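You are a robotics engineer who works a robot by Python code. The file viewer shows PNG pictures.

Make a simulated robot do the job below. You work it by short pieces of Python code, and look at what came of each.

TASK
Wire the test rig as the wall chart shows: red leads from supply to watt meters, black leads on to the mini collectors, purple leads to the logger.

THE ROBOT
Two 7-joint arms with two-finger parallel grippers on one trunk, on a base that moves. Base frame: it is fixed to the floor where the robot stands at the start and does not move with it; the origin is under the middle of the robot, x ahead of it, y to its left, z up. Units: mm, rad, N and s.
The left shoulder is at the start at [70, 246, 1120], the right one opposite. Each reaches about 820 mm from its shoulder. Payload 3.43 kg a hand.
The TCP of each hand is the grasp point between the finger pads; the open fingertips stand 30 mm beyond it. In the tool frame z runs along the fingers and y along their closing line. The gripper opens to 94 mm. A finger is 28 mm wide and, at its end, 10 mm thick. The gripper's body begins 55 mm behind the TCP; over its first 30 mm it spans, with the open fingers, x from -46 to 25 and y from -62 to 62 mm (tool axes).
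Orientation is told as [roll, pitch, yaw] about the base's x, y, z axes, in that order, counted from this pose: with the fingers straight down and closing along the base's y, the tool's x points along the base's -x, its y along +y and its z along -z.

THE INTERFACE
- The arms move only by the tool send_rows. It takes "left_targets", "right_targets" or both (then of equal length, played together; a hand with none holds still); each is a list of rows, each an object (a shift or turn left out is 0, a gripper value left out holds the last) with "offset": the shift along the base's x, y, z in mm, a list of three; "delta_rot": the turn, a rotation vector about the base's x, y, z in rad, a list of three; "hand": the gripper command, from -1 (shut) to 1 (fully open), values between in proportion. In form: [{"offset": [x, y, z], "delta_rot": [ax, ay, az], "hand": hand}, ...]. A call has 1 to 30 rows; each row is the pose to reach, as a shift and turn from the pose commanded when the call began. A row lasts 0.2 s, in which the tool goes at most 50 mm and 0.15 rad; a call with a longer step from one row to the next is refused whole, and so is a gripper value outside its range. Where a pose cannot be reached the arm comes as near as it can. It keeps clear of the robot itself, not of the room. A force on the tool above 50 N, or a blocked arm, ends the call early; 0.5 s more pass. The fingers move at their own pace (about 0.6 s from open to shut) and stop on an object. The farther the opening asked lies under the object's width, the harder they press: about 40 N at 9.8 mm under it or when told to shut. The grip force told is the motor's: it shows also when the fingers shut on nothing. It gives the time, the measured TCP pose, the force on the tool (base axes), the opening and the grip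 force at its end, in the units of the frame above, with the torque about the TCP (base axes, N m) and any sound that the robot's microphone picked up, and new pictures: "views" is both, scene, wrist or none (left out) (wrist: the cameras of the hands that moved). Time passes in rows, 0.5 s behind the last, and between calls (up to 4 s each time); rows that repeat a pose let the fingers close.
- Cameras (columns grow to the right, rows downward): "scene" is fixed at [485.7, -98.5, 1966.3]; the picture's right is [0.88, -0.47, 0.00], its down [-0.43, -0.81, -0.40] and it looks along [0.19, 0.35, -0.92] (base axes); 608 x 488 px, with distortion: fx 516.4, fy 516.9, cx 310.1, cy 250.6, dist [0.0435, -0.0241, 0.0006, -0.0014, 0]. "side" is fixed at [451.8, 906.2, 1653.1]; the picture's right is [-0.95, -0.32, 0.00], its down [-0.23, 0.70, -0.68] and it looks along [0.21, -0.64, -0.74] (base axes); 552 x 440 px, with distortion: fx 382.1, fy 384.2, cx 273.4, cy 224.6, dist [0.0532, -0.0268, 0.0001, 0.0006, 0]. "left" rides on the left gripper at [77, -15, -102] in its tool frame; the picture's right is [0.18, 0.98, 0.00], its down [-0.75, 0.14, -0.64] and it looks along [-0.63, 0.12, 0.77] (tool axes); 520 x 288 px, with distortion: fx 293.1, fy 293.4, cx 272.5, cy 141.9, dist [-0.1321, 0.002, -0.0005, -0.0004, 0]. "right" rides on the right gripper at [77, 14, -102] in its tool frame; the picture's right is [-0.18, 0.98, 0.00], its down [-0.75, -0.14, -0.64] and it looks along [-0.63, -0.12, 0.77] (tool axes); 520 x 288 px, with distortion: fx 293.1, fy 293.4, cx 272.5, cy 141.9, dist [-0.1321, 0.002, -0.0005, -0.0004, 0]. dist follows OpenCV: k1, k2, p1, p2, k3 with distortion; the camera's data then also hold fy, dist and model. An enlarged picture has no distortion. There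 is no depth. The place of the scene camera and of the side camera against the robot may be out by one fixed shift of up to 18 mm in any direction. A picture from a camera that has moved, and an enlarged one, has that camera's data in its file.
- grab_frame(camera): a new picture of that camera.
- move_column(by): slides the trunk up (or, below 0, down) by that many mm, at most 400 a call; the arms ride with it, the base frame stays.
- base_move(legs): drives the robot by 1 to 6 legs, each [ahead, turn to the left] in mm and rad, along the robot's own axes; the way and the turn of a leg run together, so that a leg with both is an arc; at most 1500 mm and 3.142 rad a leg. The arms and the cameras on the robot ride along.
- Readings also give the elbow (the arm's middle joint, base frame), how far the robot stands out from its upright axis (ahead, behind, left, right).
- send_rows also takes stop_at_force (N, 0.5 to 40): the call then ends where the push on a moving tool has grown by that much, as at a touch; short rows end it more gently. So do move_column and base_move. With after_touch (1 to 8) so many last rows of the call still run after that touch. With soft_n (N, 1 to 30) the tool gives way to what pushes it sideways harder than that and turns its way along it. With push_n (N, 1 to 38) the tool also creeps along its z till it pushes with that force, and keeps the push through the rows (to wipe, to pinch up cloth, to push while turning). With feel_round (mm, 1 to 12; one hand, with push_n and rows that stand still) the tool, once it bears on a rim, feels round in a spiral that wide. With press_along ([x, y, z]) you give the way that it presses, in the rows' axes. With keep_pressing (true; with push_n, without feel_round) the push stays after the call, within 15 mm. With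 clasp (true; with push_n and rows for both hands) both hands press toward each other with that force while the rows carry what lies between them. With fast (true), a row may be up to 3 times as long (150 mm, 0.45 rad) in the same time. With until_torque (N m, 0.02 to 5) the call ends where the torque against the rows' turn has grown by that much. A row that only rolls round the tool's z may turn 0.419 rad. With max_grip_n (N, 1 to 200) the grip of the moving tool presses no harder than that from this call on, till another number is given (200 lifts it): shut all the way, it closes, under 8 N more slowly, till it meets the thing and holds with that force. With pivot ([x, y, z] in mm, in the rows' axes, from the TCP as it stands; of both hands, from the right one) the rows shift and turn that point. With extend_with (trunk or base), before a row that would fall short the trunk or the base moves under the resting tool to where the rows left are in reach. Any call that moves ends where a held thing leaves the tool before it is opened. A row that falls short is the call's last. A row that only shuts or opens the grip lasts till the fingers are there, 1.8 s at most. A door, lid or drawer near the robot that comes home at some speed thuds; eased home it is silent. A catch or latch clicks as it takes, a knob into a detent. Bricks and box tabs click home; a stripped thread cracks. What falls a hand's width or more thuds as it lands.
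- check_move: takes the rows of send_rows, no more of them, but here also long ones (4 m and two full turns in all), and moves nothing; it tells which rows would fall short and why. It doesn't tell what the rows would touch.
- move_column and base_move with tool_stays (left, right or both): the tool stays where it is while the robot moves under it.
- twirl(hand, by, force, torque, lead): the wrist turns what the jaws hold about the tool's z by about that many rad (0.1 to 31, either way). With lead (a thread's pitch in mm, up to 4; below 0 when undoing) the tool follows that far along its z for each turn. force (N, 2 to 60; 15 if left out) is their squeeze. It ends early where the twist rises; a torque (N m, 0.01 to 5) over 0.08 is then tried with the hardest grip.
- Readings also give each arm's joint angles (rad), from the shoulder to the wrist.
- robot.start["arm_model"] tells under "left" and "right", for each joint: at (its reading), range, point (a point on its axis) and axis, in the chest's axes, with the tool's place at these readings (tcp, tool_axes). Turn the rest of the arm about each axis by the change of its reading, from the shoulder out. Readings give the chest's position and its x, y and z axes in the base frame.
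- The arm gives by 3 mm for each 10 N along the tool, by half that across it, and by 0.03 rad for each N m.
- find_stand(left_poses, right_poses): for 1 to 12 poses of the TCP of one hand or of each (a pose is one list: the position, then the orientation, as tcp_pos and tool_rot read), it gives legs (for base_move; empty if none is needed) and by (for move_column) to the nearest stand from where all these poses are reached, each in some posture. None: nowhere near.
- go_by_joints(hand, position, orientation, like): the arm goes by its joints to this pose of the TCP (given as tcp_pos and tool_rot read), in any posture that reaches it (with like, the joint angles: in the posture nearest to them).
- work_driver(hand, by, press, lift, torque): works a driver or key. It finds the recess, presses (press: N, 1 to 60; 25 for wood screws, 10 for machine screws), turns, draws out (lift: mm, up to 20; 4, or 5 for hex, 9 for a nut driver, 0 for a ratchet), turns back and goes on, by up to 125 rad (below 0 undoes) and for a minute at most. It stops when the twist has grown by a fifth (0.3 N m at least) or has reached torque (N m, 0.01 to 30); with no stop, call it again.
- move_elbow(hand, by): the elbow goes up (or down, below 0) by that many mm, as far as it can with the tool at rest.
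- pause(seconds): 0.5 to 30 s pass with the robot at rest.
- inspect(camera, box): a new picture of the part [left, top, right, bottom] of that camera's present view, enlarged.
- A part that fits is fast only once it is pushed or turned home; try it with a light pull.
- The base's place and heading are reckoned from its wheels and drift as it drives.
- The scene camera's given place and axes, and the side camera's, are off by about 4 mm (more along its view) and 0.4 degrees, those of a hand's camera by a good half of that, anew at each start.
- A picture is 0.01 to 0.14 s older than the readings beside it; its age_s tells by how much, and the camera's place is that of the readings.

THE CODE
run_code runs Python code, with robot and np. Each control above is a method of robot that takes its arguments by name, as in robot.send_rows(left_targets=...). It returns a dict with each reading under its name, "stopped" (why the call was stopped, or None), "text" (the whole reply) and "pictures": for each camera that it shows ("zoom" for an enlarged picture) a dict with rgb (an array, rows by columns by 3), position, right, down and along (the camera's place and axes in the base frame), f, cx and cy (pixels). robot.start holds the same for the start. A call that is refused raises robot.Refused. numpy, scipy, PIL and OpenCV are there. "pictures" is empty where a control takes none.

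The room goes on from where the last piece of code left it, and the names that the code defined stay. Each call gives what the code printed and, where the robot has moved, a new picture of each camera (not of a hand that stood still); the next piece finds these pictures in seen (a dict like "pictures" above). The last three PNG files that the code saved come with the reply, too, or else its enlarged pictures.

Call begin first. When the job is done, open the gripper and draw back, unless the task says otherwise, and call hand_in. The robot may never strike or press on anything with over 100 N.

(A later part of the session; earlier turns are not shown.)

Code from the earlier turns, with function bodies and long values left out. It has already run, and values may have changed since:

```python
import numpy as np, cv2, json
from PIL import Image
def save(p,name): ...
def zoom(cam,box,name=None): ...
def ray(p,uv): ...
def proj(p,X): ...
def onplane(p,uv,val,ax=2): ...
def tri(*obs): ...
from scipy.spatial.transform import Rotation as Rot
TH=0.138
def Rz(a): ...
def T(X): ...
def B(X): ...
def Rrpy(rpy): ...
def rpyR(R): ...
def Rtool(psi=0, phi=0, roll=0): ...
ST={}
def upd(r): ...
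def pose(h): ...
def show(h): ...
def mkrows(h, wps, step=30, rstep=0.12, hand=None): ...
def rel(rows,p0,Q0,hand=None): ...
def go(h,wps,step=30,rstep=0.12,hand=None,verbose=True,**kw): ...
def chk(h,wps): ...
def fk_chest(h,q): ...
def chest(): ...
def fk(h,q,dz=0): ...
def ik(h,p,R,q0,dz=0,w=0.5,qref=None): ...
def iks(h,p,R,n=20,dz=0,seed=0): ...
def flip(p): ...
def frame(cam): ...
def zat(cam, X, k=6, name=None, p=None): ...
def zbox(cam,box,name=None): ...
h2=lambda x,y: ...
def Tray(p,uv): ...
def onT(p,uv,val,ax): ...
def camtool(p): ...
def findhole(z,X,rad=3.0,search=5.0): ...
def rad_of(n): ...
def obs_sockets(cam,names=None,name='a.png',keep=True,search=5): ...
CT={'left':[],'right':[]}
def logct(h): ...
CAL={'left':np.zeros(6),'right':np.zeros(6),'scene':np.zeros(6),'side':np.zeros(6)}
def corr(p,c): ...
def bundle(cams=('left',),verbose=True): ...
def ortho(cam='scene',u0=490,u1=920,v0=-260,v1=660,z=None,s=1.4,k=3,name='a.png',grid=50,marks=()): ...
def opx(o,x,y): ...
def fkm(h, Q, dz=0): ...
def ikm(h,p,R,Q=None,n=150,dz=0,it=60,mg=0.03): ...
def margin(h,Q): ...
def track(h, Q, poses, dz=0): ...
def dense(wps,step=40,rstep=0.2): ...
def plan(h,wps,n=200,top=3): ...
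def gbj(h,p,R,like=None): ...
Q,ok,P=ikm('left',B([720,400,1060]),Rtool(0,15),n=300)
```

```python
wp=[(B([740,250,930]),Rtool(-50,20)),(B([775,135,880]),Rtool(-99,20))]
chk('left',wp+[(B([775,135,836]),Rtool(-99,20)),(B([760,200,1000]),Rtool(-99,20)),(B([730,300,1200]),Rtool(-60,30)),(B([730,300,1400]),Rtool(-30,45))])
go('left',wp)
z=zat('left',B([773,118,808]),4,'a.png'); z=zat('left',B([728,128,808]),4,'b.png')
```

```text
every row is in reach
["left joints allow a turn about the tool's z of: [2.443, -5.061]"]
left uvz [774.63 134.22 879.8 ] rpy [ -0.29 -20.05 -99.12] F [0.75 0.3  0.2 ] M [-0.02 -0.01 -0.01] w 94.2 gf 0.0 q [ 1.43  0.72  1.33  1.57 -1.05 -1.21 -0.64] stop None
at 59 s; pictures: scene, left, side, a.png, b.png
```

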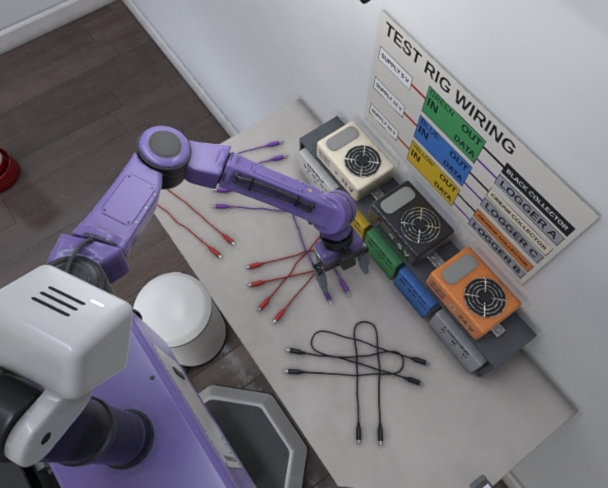

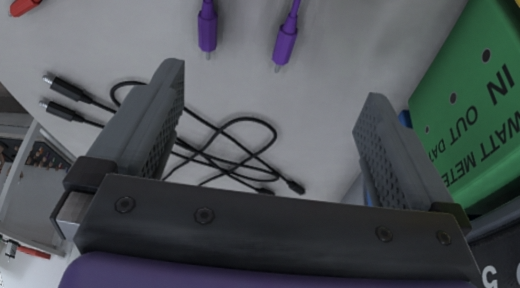

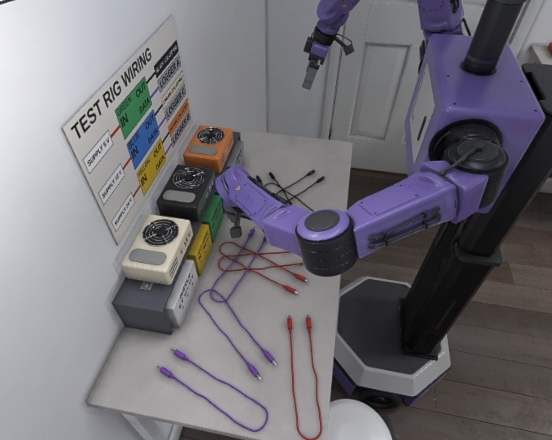

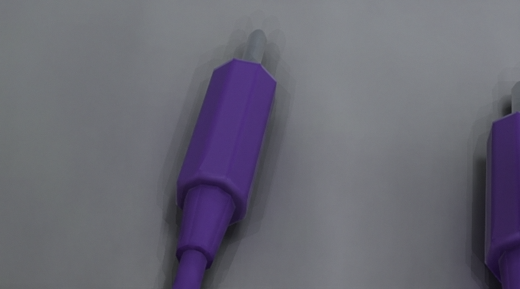

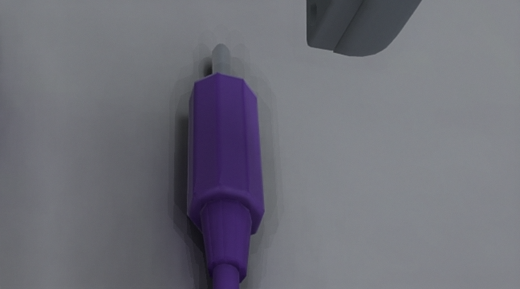

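```python
def dirT(psi): return np.array([np.cos(np.radians(psi)),np.sin(np.radians(psi)),0.])
def rect(z,c,psi,half=(35,22),s=8,grid=5):
    # rectified view on the horizontal plane through c (table frame); plug direction points up
    a=(half[0]-(np.arange(int(2*half[0]*s))+.5)/s); l=(half[1]-(np.arange(int(2*half[1]*s))+.5)/s)
    L,A=np.meshgrid(l,a); X=(np.array(c,float)+A[...,None]*dirT(psi)+L[...,None]*dirT(psi+90))@Rz(TH).T
    uv=proj(z,X).astype(np.float32); im=cv2.remap(np.asarray(z['rgb']),uv[...,0],uv[...,1],cv2.INTER_CUBIC); ov=im.copy()
    if grid:
        for t in range(-(half[0]//grid)*grid,half[0],grid):
            y=int(round((half[0]-t)*s-.5)); cv2.line(ov,(0,y),(9999,y),(255,255,0),1); 
            for m in(im,ov): cv2.putText(m,str(t),(1,y-1),0,0.35,(255,255,0),1)
        for t in range(-(half[1]//grid)*grid,half[1],grid):
            x=int(round((half[1]-t)*s-.5)); cv2.line(ov,(x,0),(x,9999),(255,255,0) if t else (0,255,255),1)
        im=cv2.addWeighted(im,0.7,ov,0.3,0)
    return im
def C(z,cam): return corr(z,CAL[cam])
c=[773,120,808]
zl=C(zat('left',B(c),3.5),'left'); zs=C(zat('scene',B(c),6),'scene')
Image.fromarray(np.hstack([rect(zl,c,-99),rect(zs,c,-99)])).save('a.png'); print(T(zl['position']))
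zbox('left',[140,40,230,190],'b.png'); zbox('left',[330,80,450,220],'c.png')
```

```text
[776.37 246.18 947.72]
at 59 s; pictures: a.png, b.png, c.png
```

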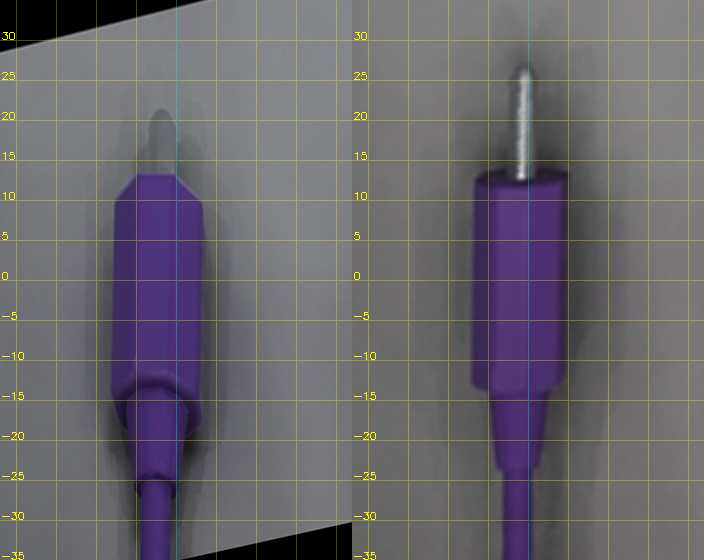

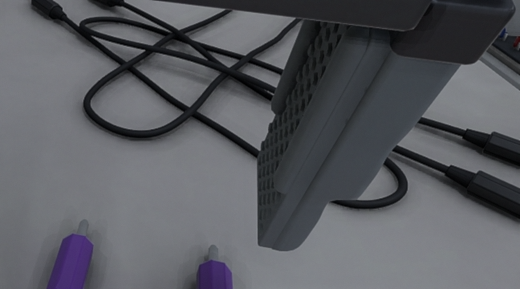

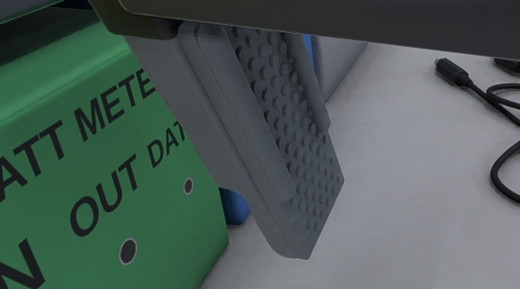

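```python
def hv(w): return float(np.clip(w/47.0-1,-1,1))
def setgrip(h,w,n=4,**kw):
    r=upd(robot.send_rows(**{h+'_targets':[{'hand':hv(w)}]*n},**kw)); return r
def step(h,d,n=None,maxstep=5,**kw):
    # straight shift d (table frame) from the commanded pose
    d=B(d); n=n or max(1,int(np.ceil(np.linalg.norm(d)/maxstep)))
    hand=kw.pop('hand',None)
    rows=[{'offset':[float(x) for x in d*(i+1)/n],**({} if hand is None else {'hand':hand})} for i in range(n)]
    r=upd(robot.send_rows(**{h+'_targets':rows},**kw))
    extra=[l for l in r['text'].split('\n') if not any(l.startswith(k) for k in ('clock','left_','right_','trunk','robot x','stands','chest','left joints allow','right joints allow'))]
    if extra: print(extra)
    return r
def tcpc(h):
    # low-noise tool pose from the hand camera's reported pose
    p=frame(h); M=np.array([p['right'],p['down'],p['along']]).T; U,_,Vt=np.linalg.svd(M); M=U@Vt
    t,Mc=CM[h]; R=M@Mc.T; return np.array(p['position'])-R@t,R
CM={}
def fitCM():
    for h in CT:
        t=np.mean([c[0][0] for c in CT[h]],0); Mc=Rot.from_matrix([c[0][1] for c in CT[h]]).mean().as_matrix(); CM[h]=(t,Mc); print(h,t,np.std([c[0][0] for c in CT[h]],0))
logct('left'); fitCM()
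setgrip('left',30)
go('left',[(B([740,80,860]),Rtool(-99,20)),(B([740,80,843]),Rtool(-99,20))]); logct('left')
r=step('left',[0,0,-15],maxstep=1,stop_at_force=3); show('left'); print(T(tcpc('left')[0]))
upd(robot.pause(seconds=0.6)); show('left'); print(T(tcpc('left')[0])); logct('left')
zat('scene',B([740,80,805]),6,'a.png'); zat('left',B([740,80,805]),4,'b.png')
```

```text
camtool [  76.51  -13.48 -101.95]
left [  76.8   -14.15 -101.86] [0.41 0.52 0.35]
right [  77.18   15.46 -101.01] [0.81 0.55 0.76]
["left joints allow a turn about the tool's z of: [2.618, -5.061]"]
left uvz [738.57  82.48 843.5 ] rpy [  0.23 -20.05 -98.78] F [-0.45 -1.05  0.1 ] M [ 0.02  0.02 -0.03] w 30.1 gf 0.1 q [ 1.38  0.62  1.27  1.63 -1.21 -1.06 -0.5 ] stop None
camtool [  76.31  -13.01 -100.72]
["stopped in row 13 (left hand): the force on the tool changed by as much as was asked; the commanded pose now lies on the row's line, as far along as the tool got"]
left uvz [740.38  81.02 833.4 ] rpy [  0.23 -20.05 -98.78] F [ 1.29 -0.18  0.9 ] M [ 0.01  0.01 -0.01] w 30.0 gf 0.0 q [ 1.37  0.61  1.26  1.61 -1.22 -1.04 -0.51] stop stopped in row 13 (left hand): the force on the tool changed by as much as was asked; the commanded pose now lies on the row's line, as far along as the tool got
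[740.05  80.4  833.18]
left uvz [740.38  81.02 833.4 ] rpy [  0.23 -20.05 -98.78] F [-0.51 -0.03  0.2 ] M [-0.    0.05 -0.01] w 30.1 gf 0.2 q [ 1.37  0.61  1.26  1.61 -1.22 -1.04 -0.51] stop None
[740.07  80.4  833.17]
camtool [  76.54  -14.22 -101.24]
at 66 s; pictures: scene, left, side, a.png, b.png
```

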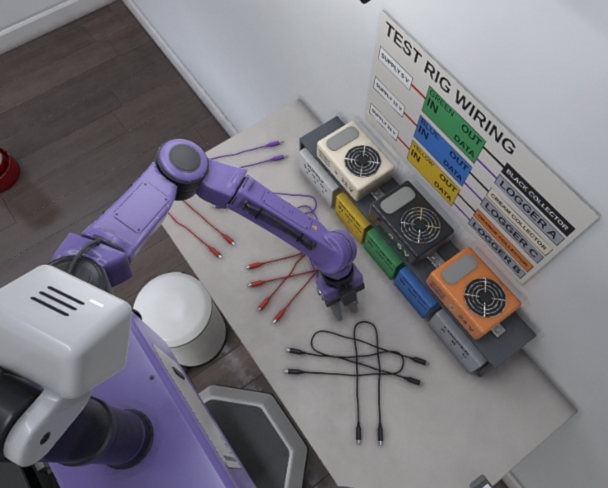

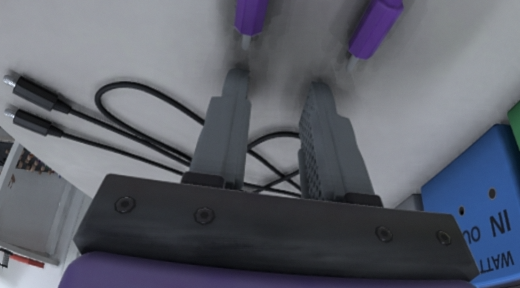

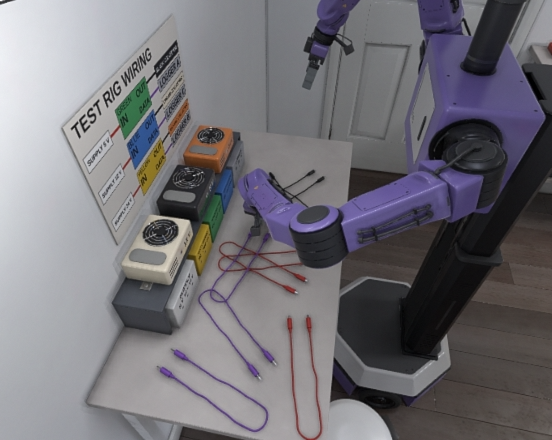

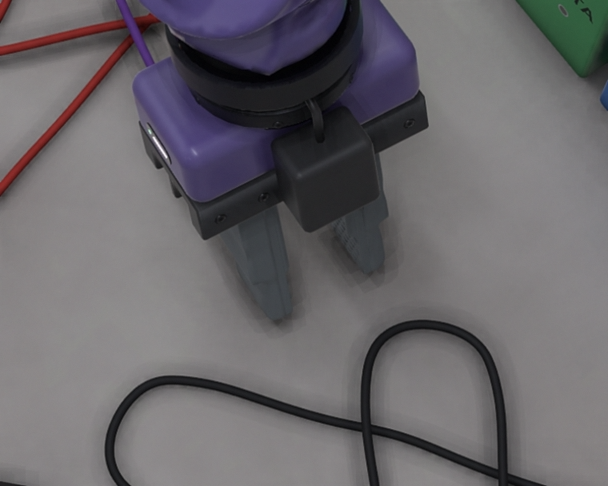

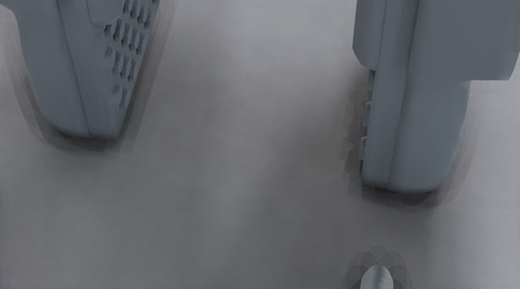

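```python
from scipy.optimize import minimize
ZT=801.0
PL={'P':dict(r=5.5,L=26,pin=14,pr=1.75,sr=(3.9,2.6,10)),'R':dict(r=6.0,L=26,pin=10,pr=2.75,sr=(4.2,2.6,10)),'K':dict(r=6.0,L=26,pin=10,pr=2.75,sr=(4.2,2.6,10))}
def axes_of(psi,pitch=0):
    a=dirT(psi)*np.cos(np.radians(pitch))+np.array([0,0,np.sin(np.radians(pitch))]); l=dirT(psi+90); return a,l,np.cross(a,l)
def parts(kind,c,psi,pitch=0,roll=0,pin=False):
    m=PL[kind]; a,l,n=axes_of(psi,pitch); c=np.array(c,float)
    def ring(s,r,k,ph=0): t=ph+np.arange(k)*2*np.pi/k; return c+s*a+r*(np.cos(t)[:,None]*l+np.sin(t)[:,None]*n)
    R8=m['r']/np.cos(np.pi/8); ph=np.pi/8+np.radians(roll); h=m['L']/2; s=m['sr']
    out=[np.r_[ring(h,R8,8,ph),ring(-h,R8,8,ph)],np.r_[ring(-h,s[0],12),ring(-h-s[2],s[1],12)]]
    if pin: out.append(np.r_[ring(h,m['pr'],16),ring(h+m['pin']-m['pr'],m['pr'],16),ring(h+m['pin']-0.3*m['pr'],m['pr']*0.7,16),ring(h+m['pin'],0.2,4)])
    return out
def hulls(z,ps): return [cv2.convexHull(proj(z,p@Rz(TH).T).astype(np.float32))[:,0] for p in ps]
def render(z,ps,shape):
    m=np.zeros(shape,np.uint8)
    for hl in hulls(z,ps): cv2.fillConvexPoly(m,np.round(hl*16).astype(np.int32),255,cv2.LINE_AA,4)
    return m/255.
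def cmask(z,kind):
    im=cv2.GaussianBlur(np.asarray(z['rgb']).astype(np.float32),(0,0),0.7); r,g,b=im[...,0],im[...,1],im[...,2]; s=im.sum(2)+10
    if kind=='P': return np.clip(((b-g)/s-0.07)/0.08,0,1)*np.clip((r-g)/s/0.04,0,1)
    if kind=='R': return np.clip(((r-g)/s-0.08)/0.12,0,1)*np.clip(((r-b)/s)/0.1,0,1)
    t=np.percentile(im.mean(2),70); return np.clip((0.5*t-im.mean(2))/(0.14*t),0,1)
def overlay(z,ps,col=(0,255,0)):
    im=np.array(z['rgb'])
    for hl in hulls(z,ps): cv2.polylines(im,[np.round(hl*16).astype(np.int32)],True,col,1,cv2.LINE_AA,4)
    return im
def fitplug(z,kind,c,psi,span=8,pitch=0):
    M=cmask(z,kind); sh=M.shape; c=np.array(c,float); a,l,n=axes_of(psi); 
    Ms=cv2.GaussianBlur(M.astype(np.float32),(0,0),4)
    def cost(x,MM):
        m=render(z,parts(kind,c+x[0]*a+x[1]*l,psi+x[2],pitch,x[3] if len(x)>3 else 0),sh); return -(m*(2*MM-1)).sum()
    best=min(([i,j,0] for i in np.arange(-span,span+.1,2) for j in np.arange(-span,span+.1,2)),key=lambda x:cost(x,Ms))
    x=np.array(best,float)
    x=minimize(cost,x,args=(Ms,),method='Nelder-Mead',options=dict(initial_simplex=np.r_[[x],x+np.diag([2,2,8.])],xatol=0.05,fatol=1)).x
    x=np.r_[x,0]
    x=minimize(cost,x,args=(M,),method='Nelder-Mead',options=dict(initial_simplex=np.r_[[x],x+np.diag([1,.6,2.,15])],xatol=0.03,fatol=0.5)).x
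    c2=c+x[0]*a+x[1]*l; m=render(z,parts(kind,c2,psi+x[2],pitch,x[3]),sh)
    return c2,psi+x[2],(m*M).sum()/m.sum(),overlay(z,parts(kind,c2,psi+x[2],pitch,x[3],pin=True))
def locate(cam,kind,c,psi,k=None,name='a.png',span=8,z0=None):
    c=np.array([c[0],c[1],ZT+PL[kind]['r'] if z0 is None else z0]); k=k or (3.2 if cam in('left','right') else 6)
    z=C(zat(cam,B(c),k),cam); c2,p2,q,im=fitplug(z,kind,c,psi,span)
    if name: Image.fromarray(im).save(name)
    print(cam,'plug',c2,round(p2,1),'fill',round(q,3)); return c2,p2
PHI=16
def grasp_pose(kind,c,psi,phi=PHI,gap=1.5,dz=0):
    s,co=np.sin(np.radians(phi)),np.cos(np.radians(phi))
    ff=14*co+30*s+gap-PL[kind]['L']/2   # body centre lies this far ahead of the TCP
    p=np.array(c,float)-ff*dirT(psi); p[2]=ZT-0.8+14*abs(s)+30*co+0.8+dz
    return B(p),Rtool(psi,phi)
step('left',[0,0,30],maxstep=15)
p,R=grasp_pose('P',[774,125,0],-99,dz=28); go('left',[(B([740,80,875]),Rtool(-99,20)),(p,R)]); logct('left')
c,ps=locate('left','P',[774,125],-99); locate('scene','P',[728,128],-99,name='b.png')
```

```text
["left joints allow a turn about the tool's z of: [2.443, -4.887]"]
left uvz [776.32 136.2  862.1 ] rpy [ -0.17 -15.99 -99.01] F [-0.32 -0.16  0.6 ] M [-0.02  0.01 -0.02] w 30.1 gf 0.0 q [ 1.45  0.67  1.26  1.55 -1.1  -1.18 -0.6 ] stop None
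camtool [  74.46  -14.92 -101.49]
left plug [774.79 123.74 806.5 ] -99.7 fill 0.939
scene plug [727.92 129.53 806.5 ] -100.5 fill 0.935
at 68 s; pictures: scene, left, side, a.png, b.png
```

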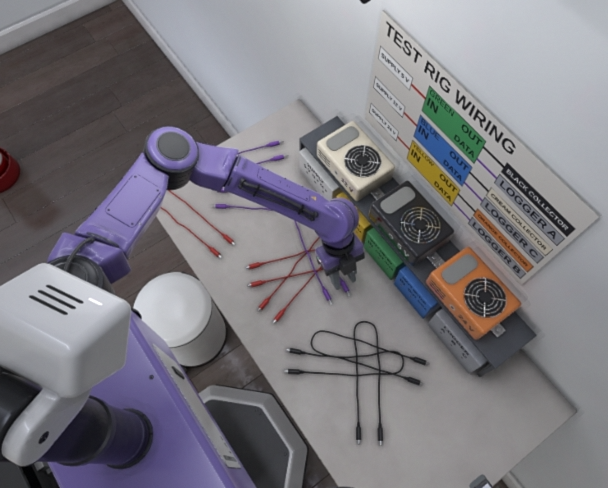

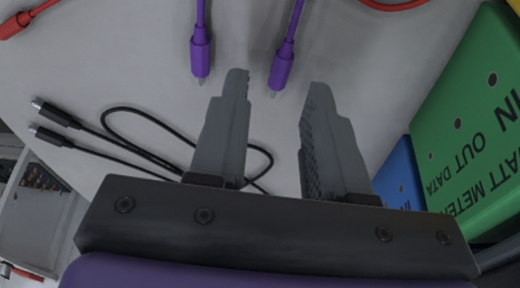

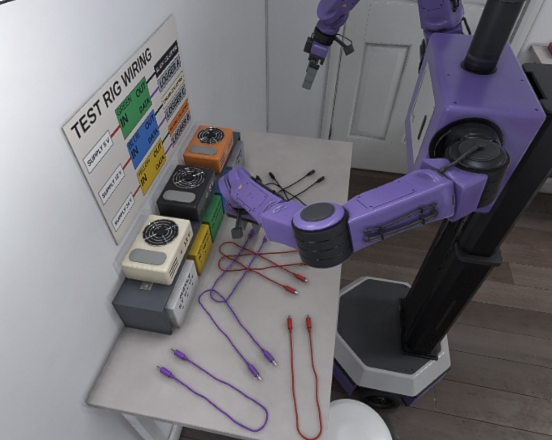

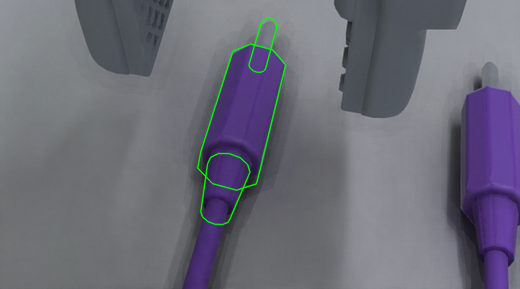

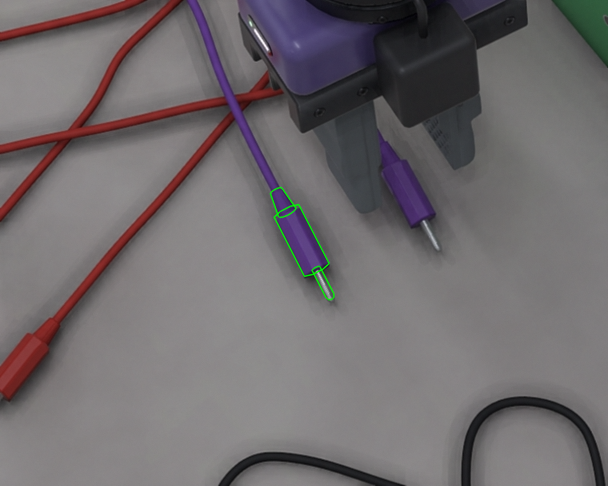

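```python
def fingers_overlay(z,h,w,col,im=None):
    p,R=tcpc(h); im=np.array(z['rgb']) if im is None else im
    for sg in(1,-1):
        P=np.array([[14,sg*w/2,-10],[14,sg*w/2,30],[-14,sg*w/2,30],[-14,sg*w/2,-10]])@R.T+p
        cv2.polylines(im,[np.round(proj(z,P)*16).astype(np.int32)],False,col,1,cv2.LINE_AA,4)
        P=np.array([[14,sg*w/2,30],[14,sg*(w/2+10),30],[14,sg*(w/2+10),10]])@R.T+p
        cv2.polylines(im,[np.round(proj(z,P)*16).astype(np.int32)],False,col,1,cv2.LINE_AA,4)
    return im
def fcheck(h,w,name,k=3.0):
    p,R=tcpc(h); z=zat(h,p+R@[0,0,22],k)
    im=fingers_overlay(z,h,w,(255,0,0)); im=fingers_overlay(C(z,h),h,w,(0,255,0),im)
    Image.fromarray(im).resize((1040,578),Image.LANCZOS).save(name); return z
zf=fcheck('left',30,'a.png',3.4)
```

```text
at 68 s; pictures: a.png
```

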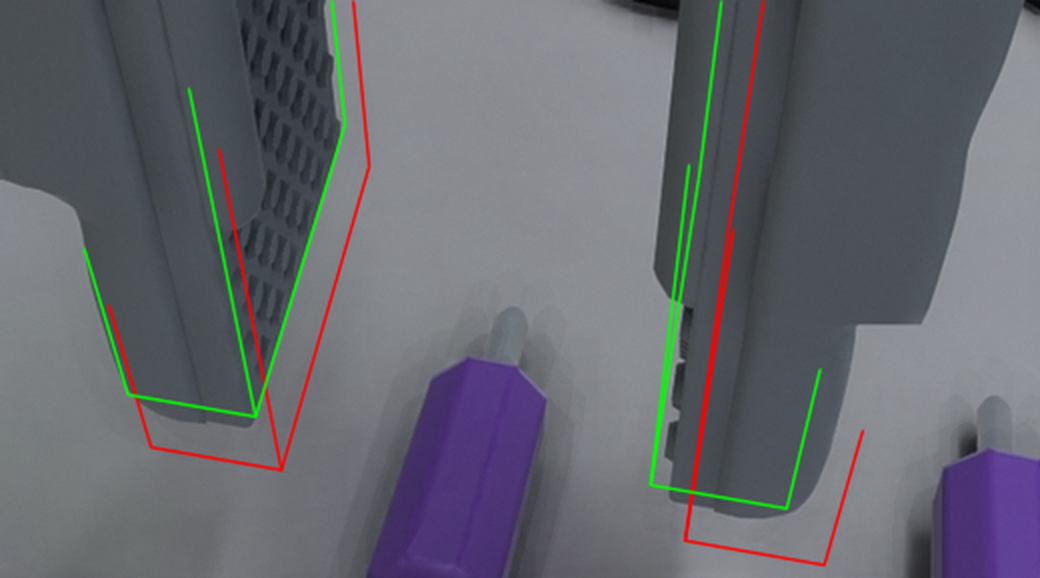

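```python
PL['P']['L']=25; PL['R']['L']=25; PL['K']['L']=25
def refresh(h):
    p,R=tcpc(h); ST[h+'_tcp_pos']=p; ST[h+'_tool_rot']=rpyR(R)
def quiet(r):
    return [l for l in r['text'].split('\n') if not any(l.startswith(k) for k in ('clock','left_','right_','trunk','robot x','stands','chest','left joints allow','right joints allow'))]
def go(h,wps,step=30,rstep=0.12,hand=None,verbose=True,hold=0,**kw):
    refresh(h); rows=mkrows(h,wps,step,rstep); rows+=[rows[-1]]*hold; p0,Q0=pose(h); ok=True
    for i in range(0,len(rows),30):
        ch=rows[i:i+30]
        r=upd(robot.send_rows(**{h+'_targets':rel(ch,p0,Q0,hand)},**kw))
        p0,Q0=ch[-1]; ex=quiet(r)
        if ex: print(ex)
        if r['stopped'] or any('out of reach' in e for e in ex): ok=False; break
    refresh(h)
    if verbose: show(h)
    return ok
def fine(h,p,R,tol=0.35,n=3,**kw):
    for i in range(n):
        refresh(h); p0,R0_=pose(h); e=np.linalg.norm(p-p0); er=np.linalg.norm(Rot.from_matrix(R@R0_.T).as_rotvec())
        if e<tol and er<0.004: break
        if not go(h,[(p,R)],step=5,verbose=False,hold=1,**kw): return False
    refresh(h); print('fine err',T(pose(h)[0]-p)); return True
def grab(h,kind,c,psi,phi=PHI,gap=1.5,dz=0.3,force=40):
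    p,R=grasp_pose(kind,c,psi,phi,gap,dz)
    fine(h,p+[0,0,14],R)
    if not go(h,[(p,R)],step=3,verbose=False,stop_at_force=4): print('touched on the way down'); show(h); return False
    fine(h,p,R,n=2,stop_at_force=4)
    r=upd(robot.send_rows(**{h+'_targets':[{'hand':-1}]*2},max_grip_n=force)); print(quiet(r)); refresh(h); show(h)
    pp,RR=pose(h); cc=B(c); loc=RR.T@(cc-pp); loc[1]=0
    ax=RR.T@B(dirT(psi)); ax[1]=0; ax/=np.linalg.norm(ax)
    HELD[h]=dict(kind=kind,c=loc,ax=ax); print('held',HELD[h]); return True
HELD={}
c,ps=locate('left','P',c,ps,name=None)
grab('left','P',c,ps)
p,R=tcpc('left'); zat('left',p+R@[0,0,25],3.4,'a.png'); zat('scene',B(c),6,'b.png')
```

```text
left plug [774.71 123.35 806.5 ] -99.8 fill 0.958
fine err [0.67 0.81 0.63]
fine err [-0.48  1.06 -0.04]
[]
left uvz [776.08 134.93 834.41] rpy [ -0.29 -16.01 -99.59] F [-0.43  0.56  0.6 ] M [0.01 0.01 0.02] w 9.9 gf 39.6 q [ 1.4   0.64  1.26  1.49 -1.12 -1.15 -0.65] stop None
held {'kind': 'P', 'c': array([-3.5 ,  0.  , 30.03]), 'ax': array([-0.96,  0.  ,  0.28])}
at 73 s; pictures: scene, left, side, a.png, b.png
```

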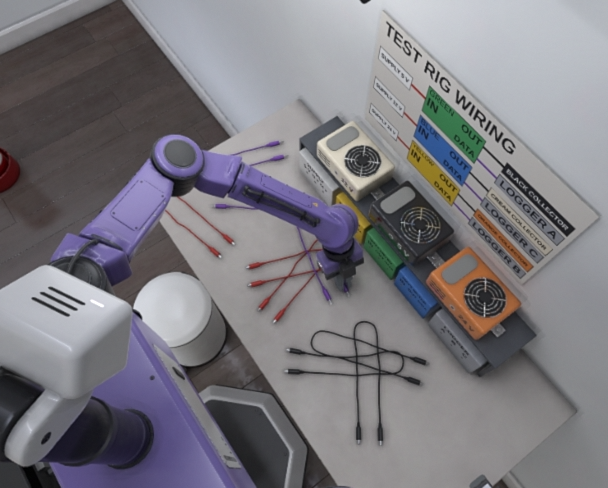

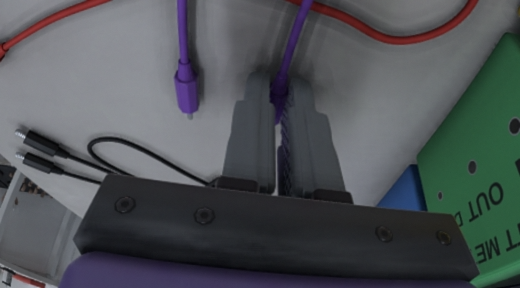

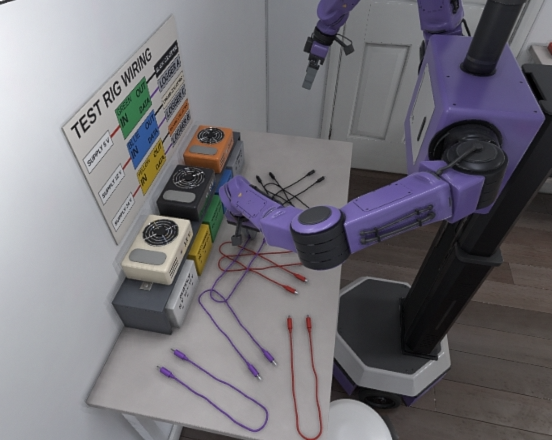

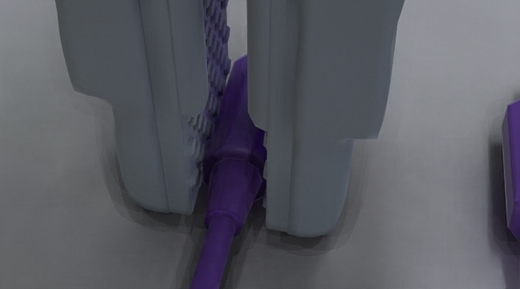

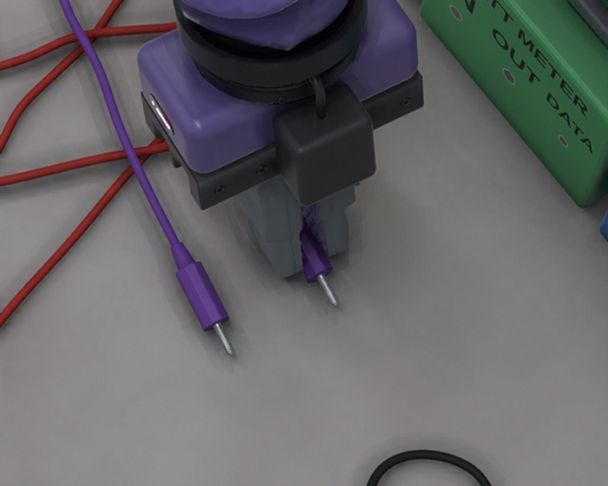

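```python
wp=[(B([775,140,900]),Rtool(-99,16)),(B([750,220,990]),Rtool(-90,25)),(B([740,300,1040]),Rtool(-70,30)),(B([750,310,1180]),Rtool(-50,40))]
chk('left',wp)
go('left',wp,step=20)
zbox('side',[130,150,360,400],'a.png')
```

```text
every row is in reach
left uvz [ 749.94  308.97 1180.3 ] rpy [ -0.34 -40.01 -50.05] F [ 0.51  0.74 -0.6 ] M [-0.01 -0.01  0.01] w 9.9 gf 40.1 q [ 2.    1.48  1.46  2.   -0.77 -1.4   0.05] stop None
at 80 s; pictures: scene, left, side, a.png
```

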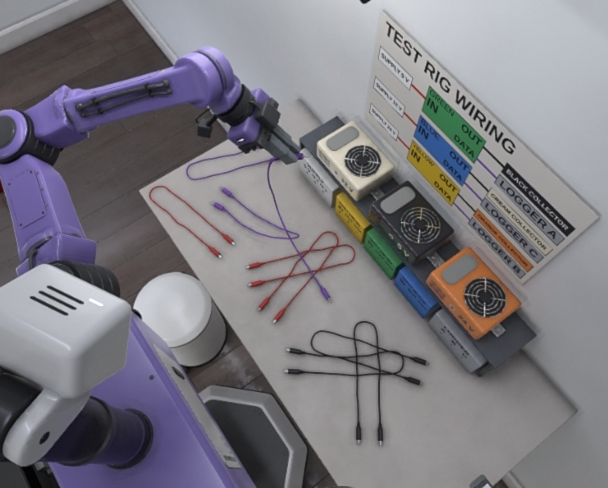

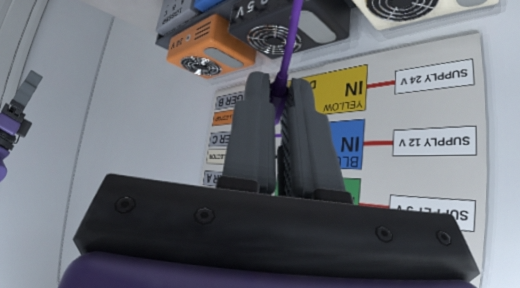

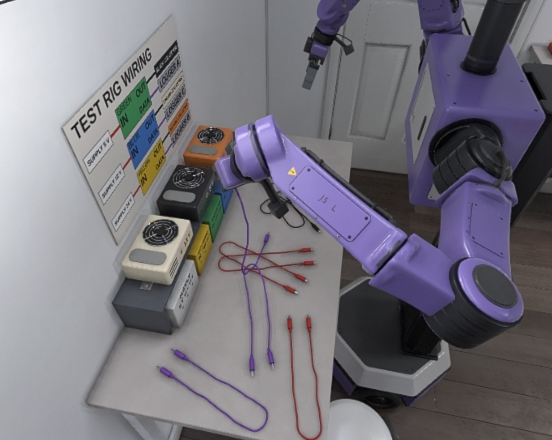

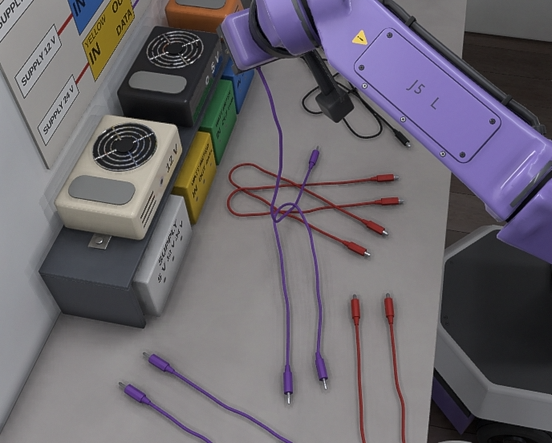

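```python
wp=[(B([750,330,1300]),Rtool(-40,50)),(B([750,350,1420]),Rtool(-30,60))]
chk('left',wp)
go('left',wp,step=15)
zbox('side',[130,150,360,400],'a.png')
```

```text
every row is in reach
left uvz [ 749.02  350.02 1419.5 ] rpy [  0.13 -60.   -29.58] F [-0.24 -0.98  0.  ] M [-0.03  0.    0.  ] w 9.9 gf 40.0 q [ 2.29  1.35  1.7   1.76 -0.78 -1.55  0.5 ] stop None
at 85 s; pictures: scene, left, side, a.png
```

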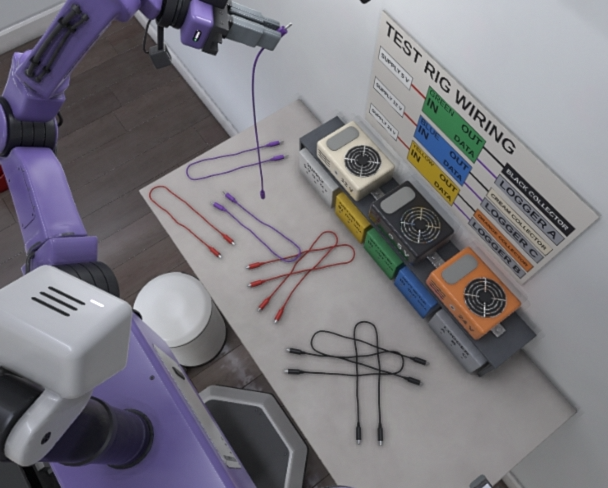

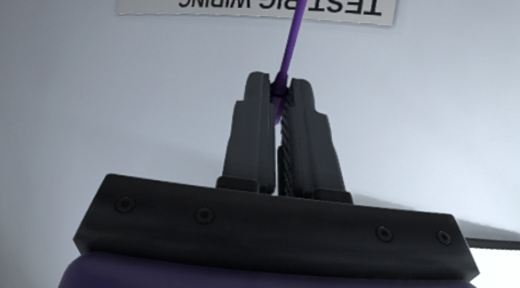

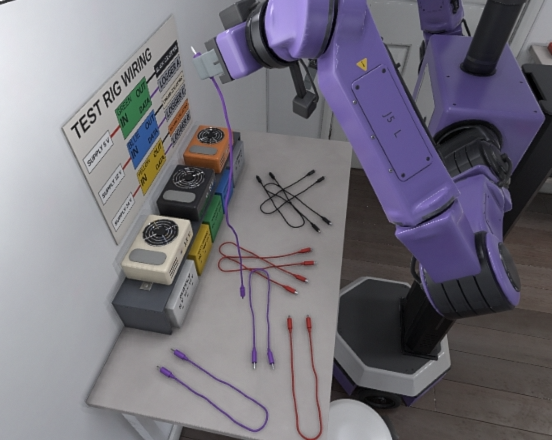

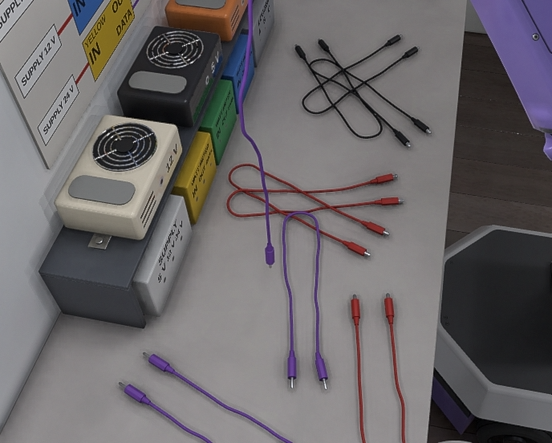

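```python
S=frame('scene'); D=frame('side')
X,e=tri((S,(263,197)),(D,(242,298))); print(T(X),e)
wp=[(B([800,500,1420]),Rtool(-20,60)),(B([890,560,1410]),Rtool(-20,60)),(B([890,560,1365]),Rtool(-20,60)),(B([870,562,1335]),Rtool(-20,60)),(B([720,575,1170]),Rtool(-20,45)),(B([700,520,1100]),Rtool(-20,35)),(B([750,480,980]),Rtool(-20,25)),(B([800,470,880]),Rtool(-20,16)),(B([810,465,836]),Rtool(-20,16))]
chk('left',wp)
```

```text
[729.44 389.04 895.88] [0.88, 0.88]
every row is in reach
at 88 s; pictures: scene, side
```

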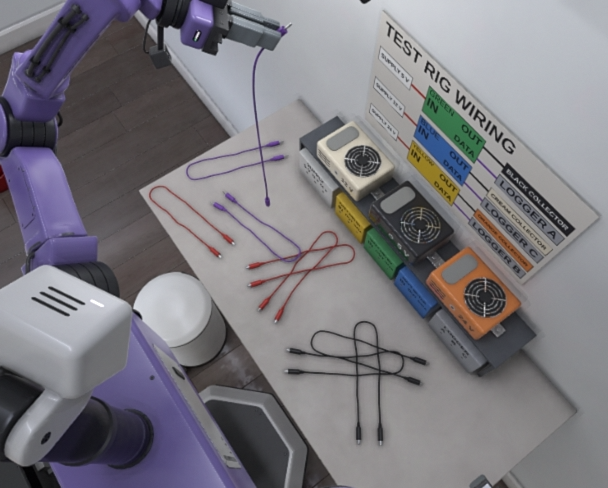

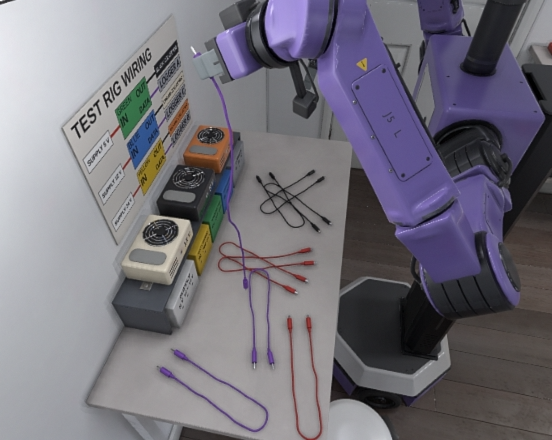

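```python
go('left',[(B([810,520,1410]),Rtool(-20,60)),(B([915,565,1370]),Rtool(-20,60))],step=12)
upd(robot.pause(seconds=3))
go('left',[(B([915,565,1325]),Rtool(-20,60)),(B([880,565,1285]),Rtool(-20,58))],step=8)
zbox('side',[60,250,330,440],'a.png')
```

```text
left uvz [ 913.77  565.81 1370.55] rpy [  0.06 -59.85 -20.3 ] F [ 0.11  0.09 -0.4 ] M [ 0.02 -0.03  0.02] w 9.9 gf 40.1 q [ 2.04  0.91  1.76  0.52 -0.78 -1.55 -0.25] stop None
left uvz [ 881.76  562.68 1283.53] rpy [ -0.33 -58.05 -19.51] F [-0.11 -0.79 -0.3 ] M [0.   0.03 0.01] w 9.9 gf 39.8 q [ 1.91  1.28  1.68  1.08 -0.8  -1.31 -0.19] stop None
at 101 s; pictures: scene, left, side, a.png
```

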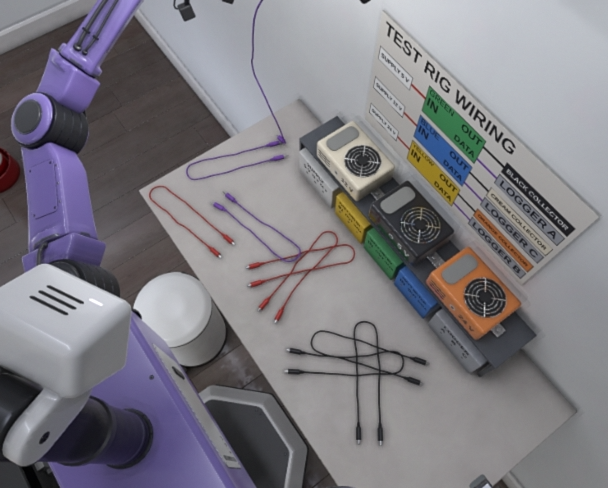

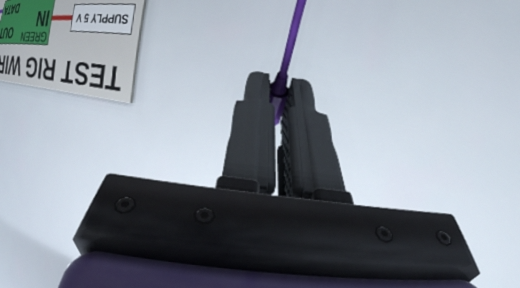

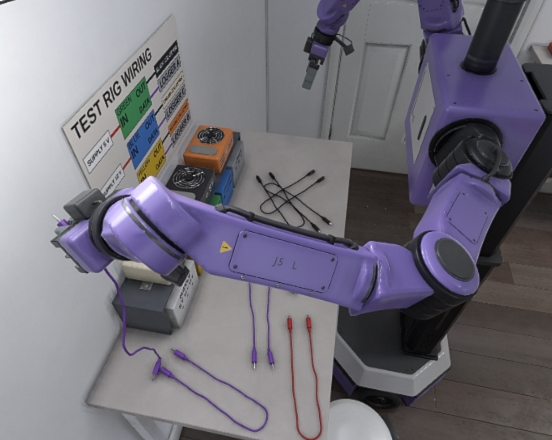

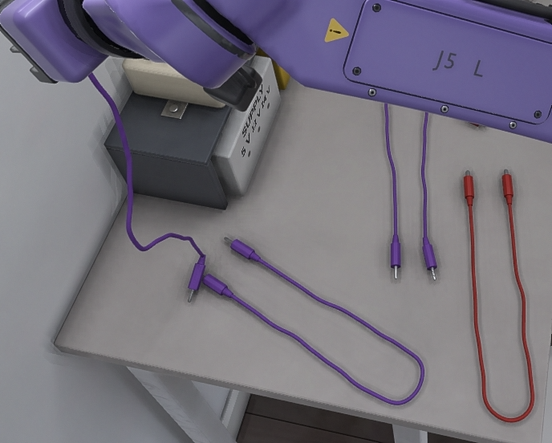

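```python
go('left',[(B([800,560,1230]),Rtool(-20,52)),(B([740,560,1150]),Rtool(-20,45)),(B([730,520,1060]),Rtool(-20,35)),(B([760,480,950]),Rtool(-20,25)),(B([800,460,870]),Rtool(-20,16))],step=14)
zbox('side',[60,250,330,440],'a.png')
```

```text
left uvz [799.83 461.35 871.04] rpy [ -0.03 -15.94 -20.37] F [ 0.75 -1.11 -1.2 ] M [-0.   -0.03  0.02] w 9.9 gf 39.7 q [ 1.44  1.25  1.29  1.49 -1.26 -1.03  0.14] stop None
at 110 s; pictures: scene, left, side, a.png
```

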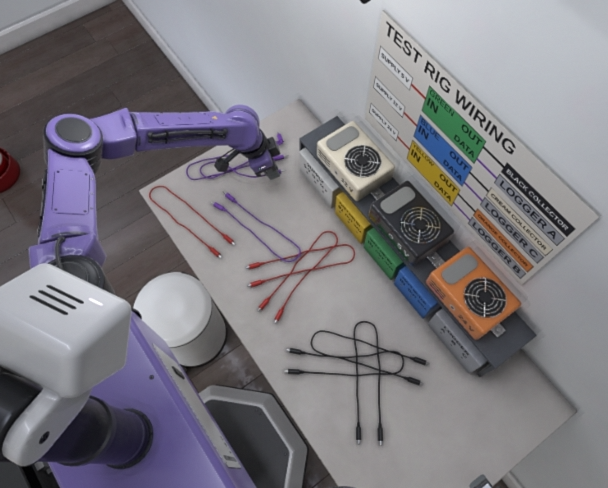

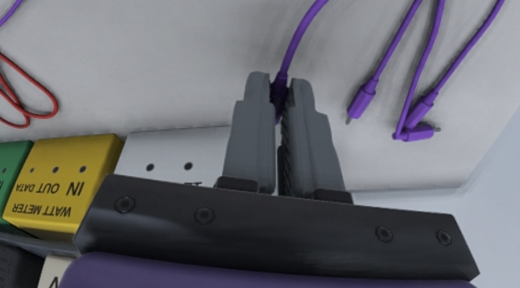

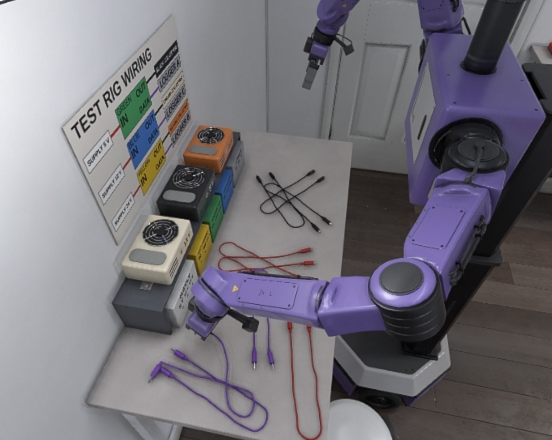

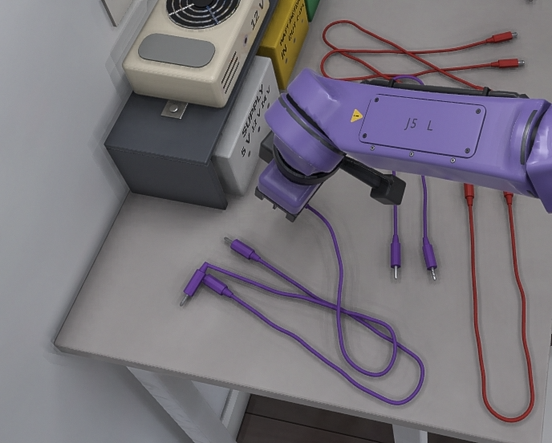

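```python
def putdown(h,c,psi,phi=PHI,w=26):
    kind=HELD[h]['kind']; p,R=grasp_pose(kind,[c[0],c[1],0],psi,phi,dz=0.6)
    go(h,[(p+[0,0,14],R)],step=12,verbose=False); go(h,[(p,R)],step=3,verbose=False,stop_at_force=4)
    setgrip(h,w,3); HELD.pop(h); go(h,[(p+[0,0,50],R)],step=15)
putdown('left',[795,462],-20)
go('left',[(B([700,520,1000]),Rtool(-20,16)),(B([600,640,1060]),Rtool(-20,16))])
O=ortho(v0=50,v1=660,s=1.6)
```

```text
left uvz [786.6  465.86 884.72] rpy [ -0.03 -15.93 -19.78] F [0.24 0.27 0.3 ] M [-0.   -0.03 -0.01] w 25.8 gf 0.0 q [ 1.49  1.32  1.26  1.55 -1.26 -1.06  0.17] stop None
left uvz [ 599.86  639.95 1058.92] rpy [ -0.45 -16.15 -20.27] F [ 0.07  0.5  -0.2 ] M [ 0.03 -0.03  0.01] w 25.8 gf 0.0 q [ 1.76  1.99  1.53  1.7  -0.89 -1.81 -0.07] stop None
at 118 s; pictures: scene, left, side, a.png
```

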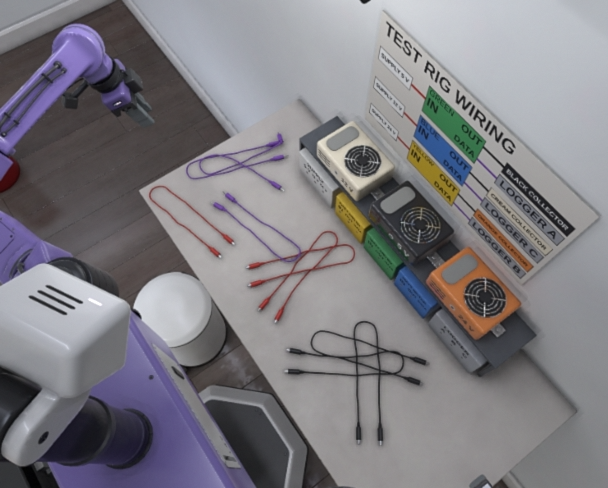

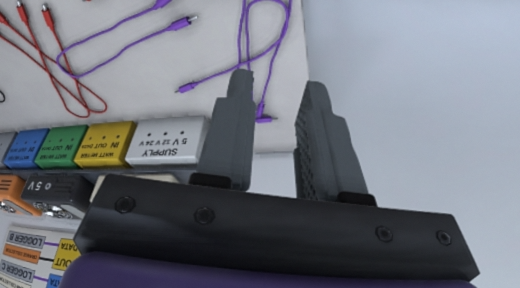

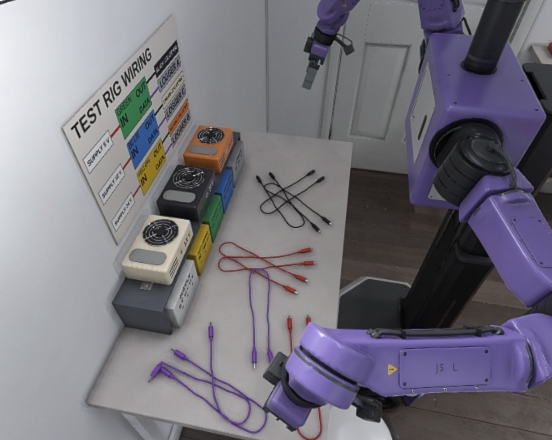

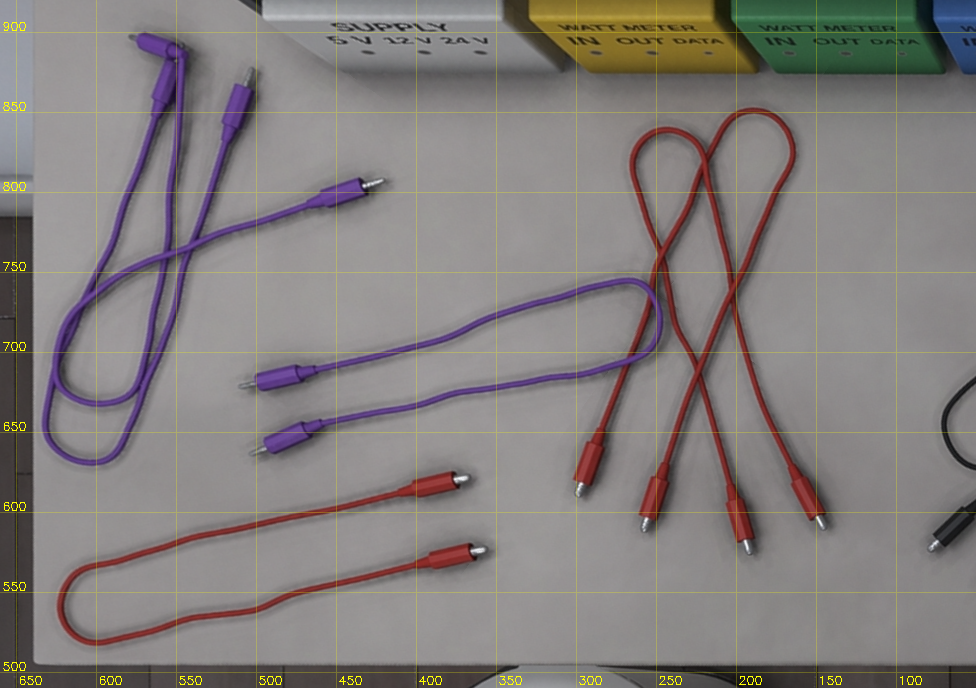

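```python
cs,ps=locate('scene','R',[607,250],162,name='b.png')
p,R=grasp_pose('R',cs,ps,dz=28)
wp=[(B([620,480,1020]),Rtool(-80,16)),(B([630,330,950]),Rtool(-150,16)),(p+[0,0,40],R),(p,R)]
chk('left',wp+[(p-[0,0,28],R),(B([660,240,950]),R),(B([740,220,1050]),Rtool(-150,20)),(B([750,220,1250]),Rtool(-80,40)),(B([740,260,1400]),Rtool(-30,55))])
go('left',wp,hand=hv(32))
c,ps=locate('left','R',cs,ps)
zs=C(zat('scene',B([590,196,807]),6),'scene'); zl=C(zat('left',B(c),3.5),'left')
Image.fromarray(np.hstack([rect(zl,c,ps),rect(zs,[590,196,807],-168)])).save('c.png')
```

```text
scene plug [608.2 250.3 807. ] 161.0 fill 0.926
every row is in reach
left uvz [617.91 245.02 862.33] rpy [  0.08 -15.86 161.03] F [-0.2   0.73  0.  ] M [-0.    0.04  0.03] w 31.7 gf 0.1 q [ 1.49  1.02  1.16  2.05 -1.16 -1.64 -1.93] stop None
left plug [613.24 250.55 807.  ] 162.2 fill 0.865
at 125 s; pictures: scene, left, side, b.png, a.png, c.png
```

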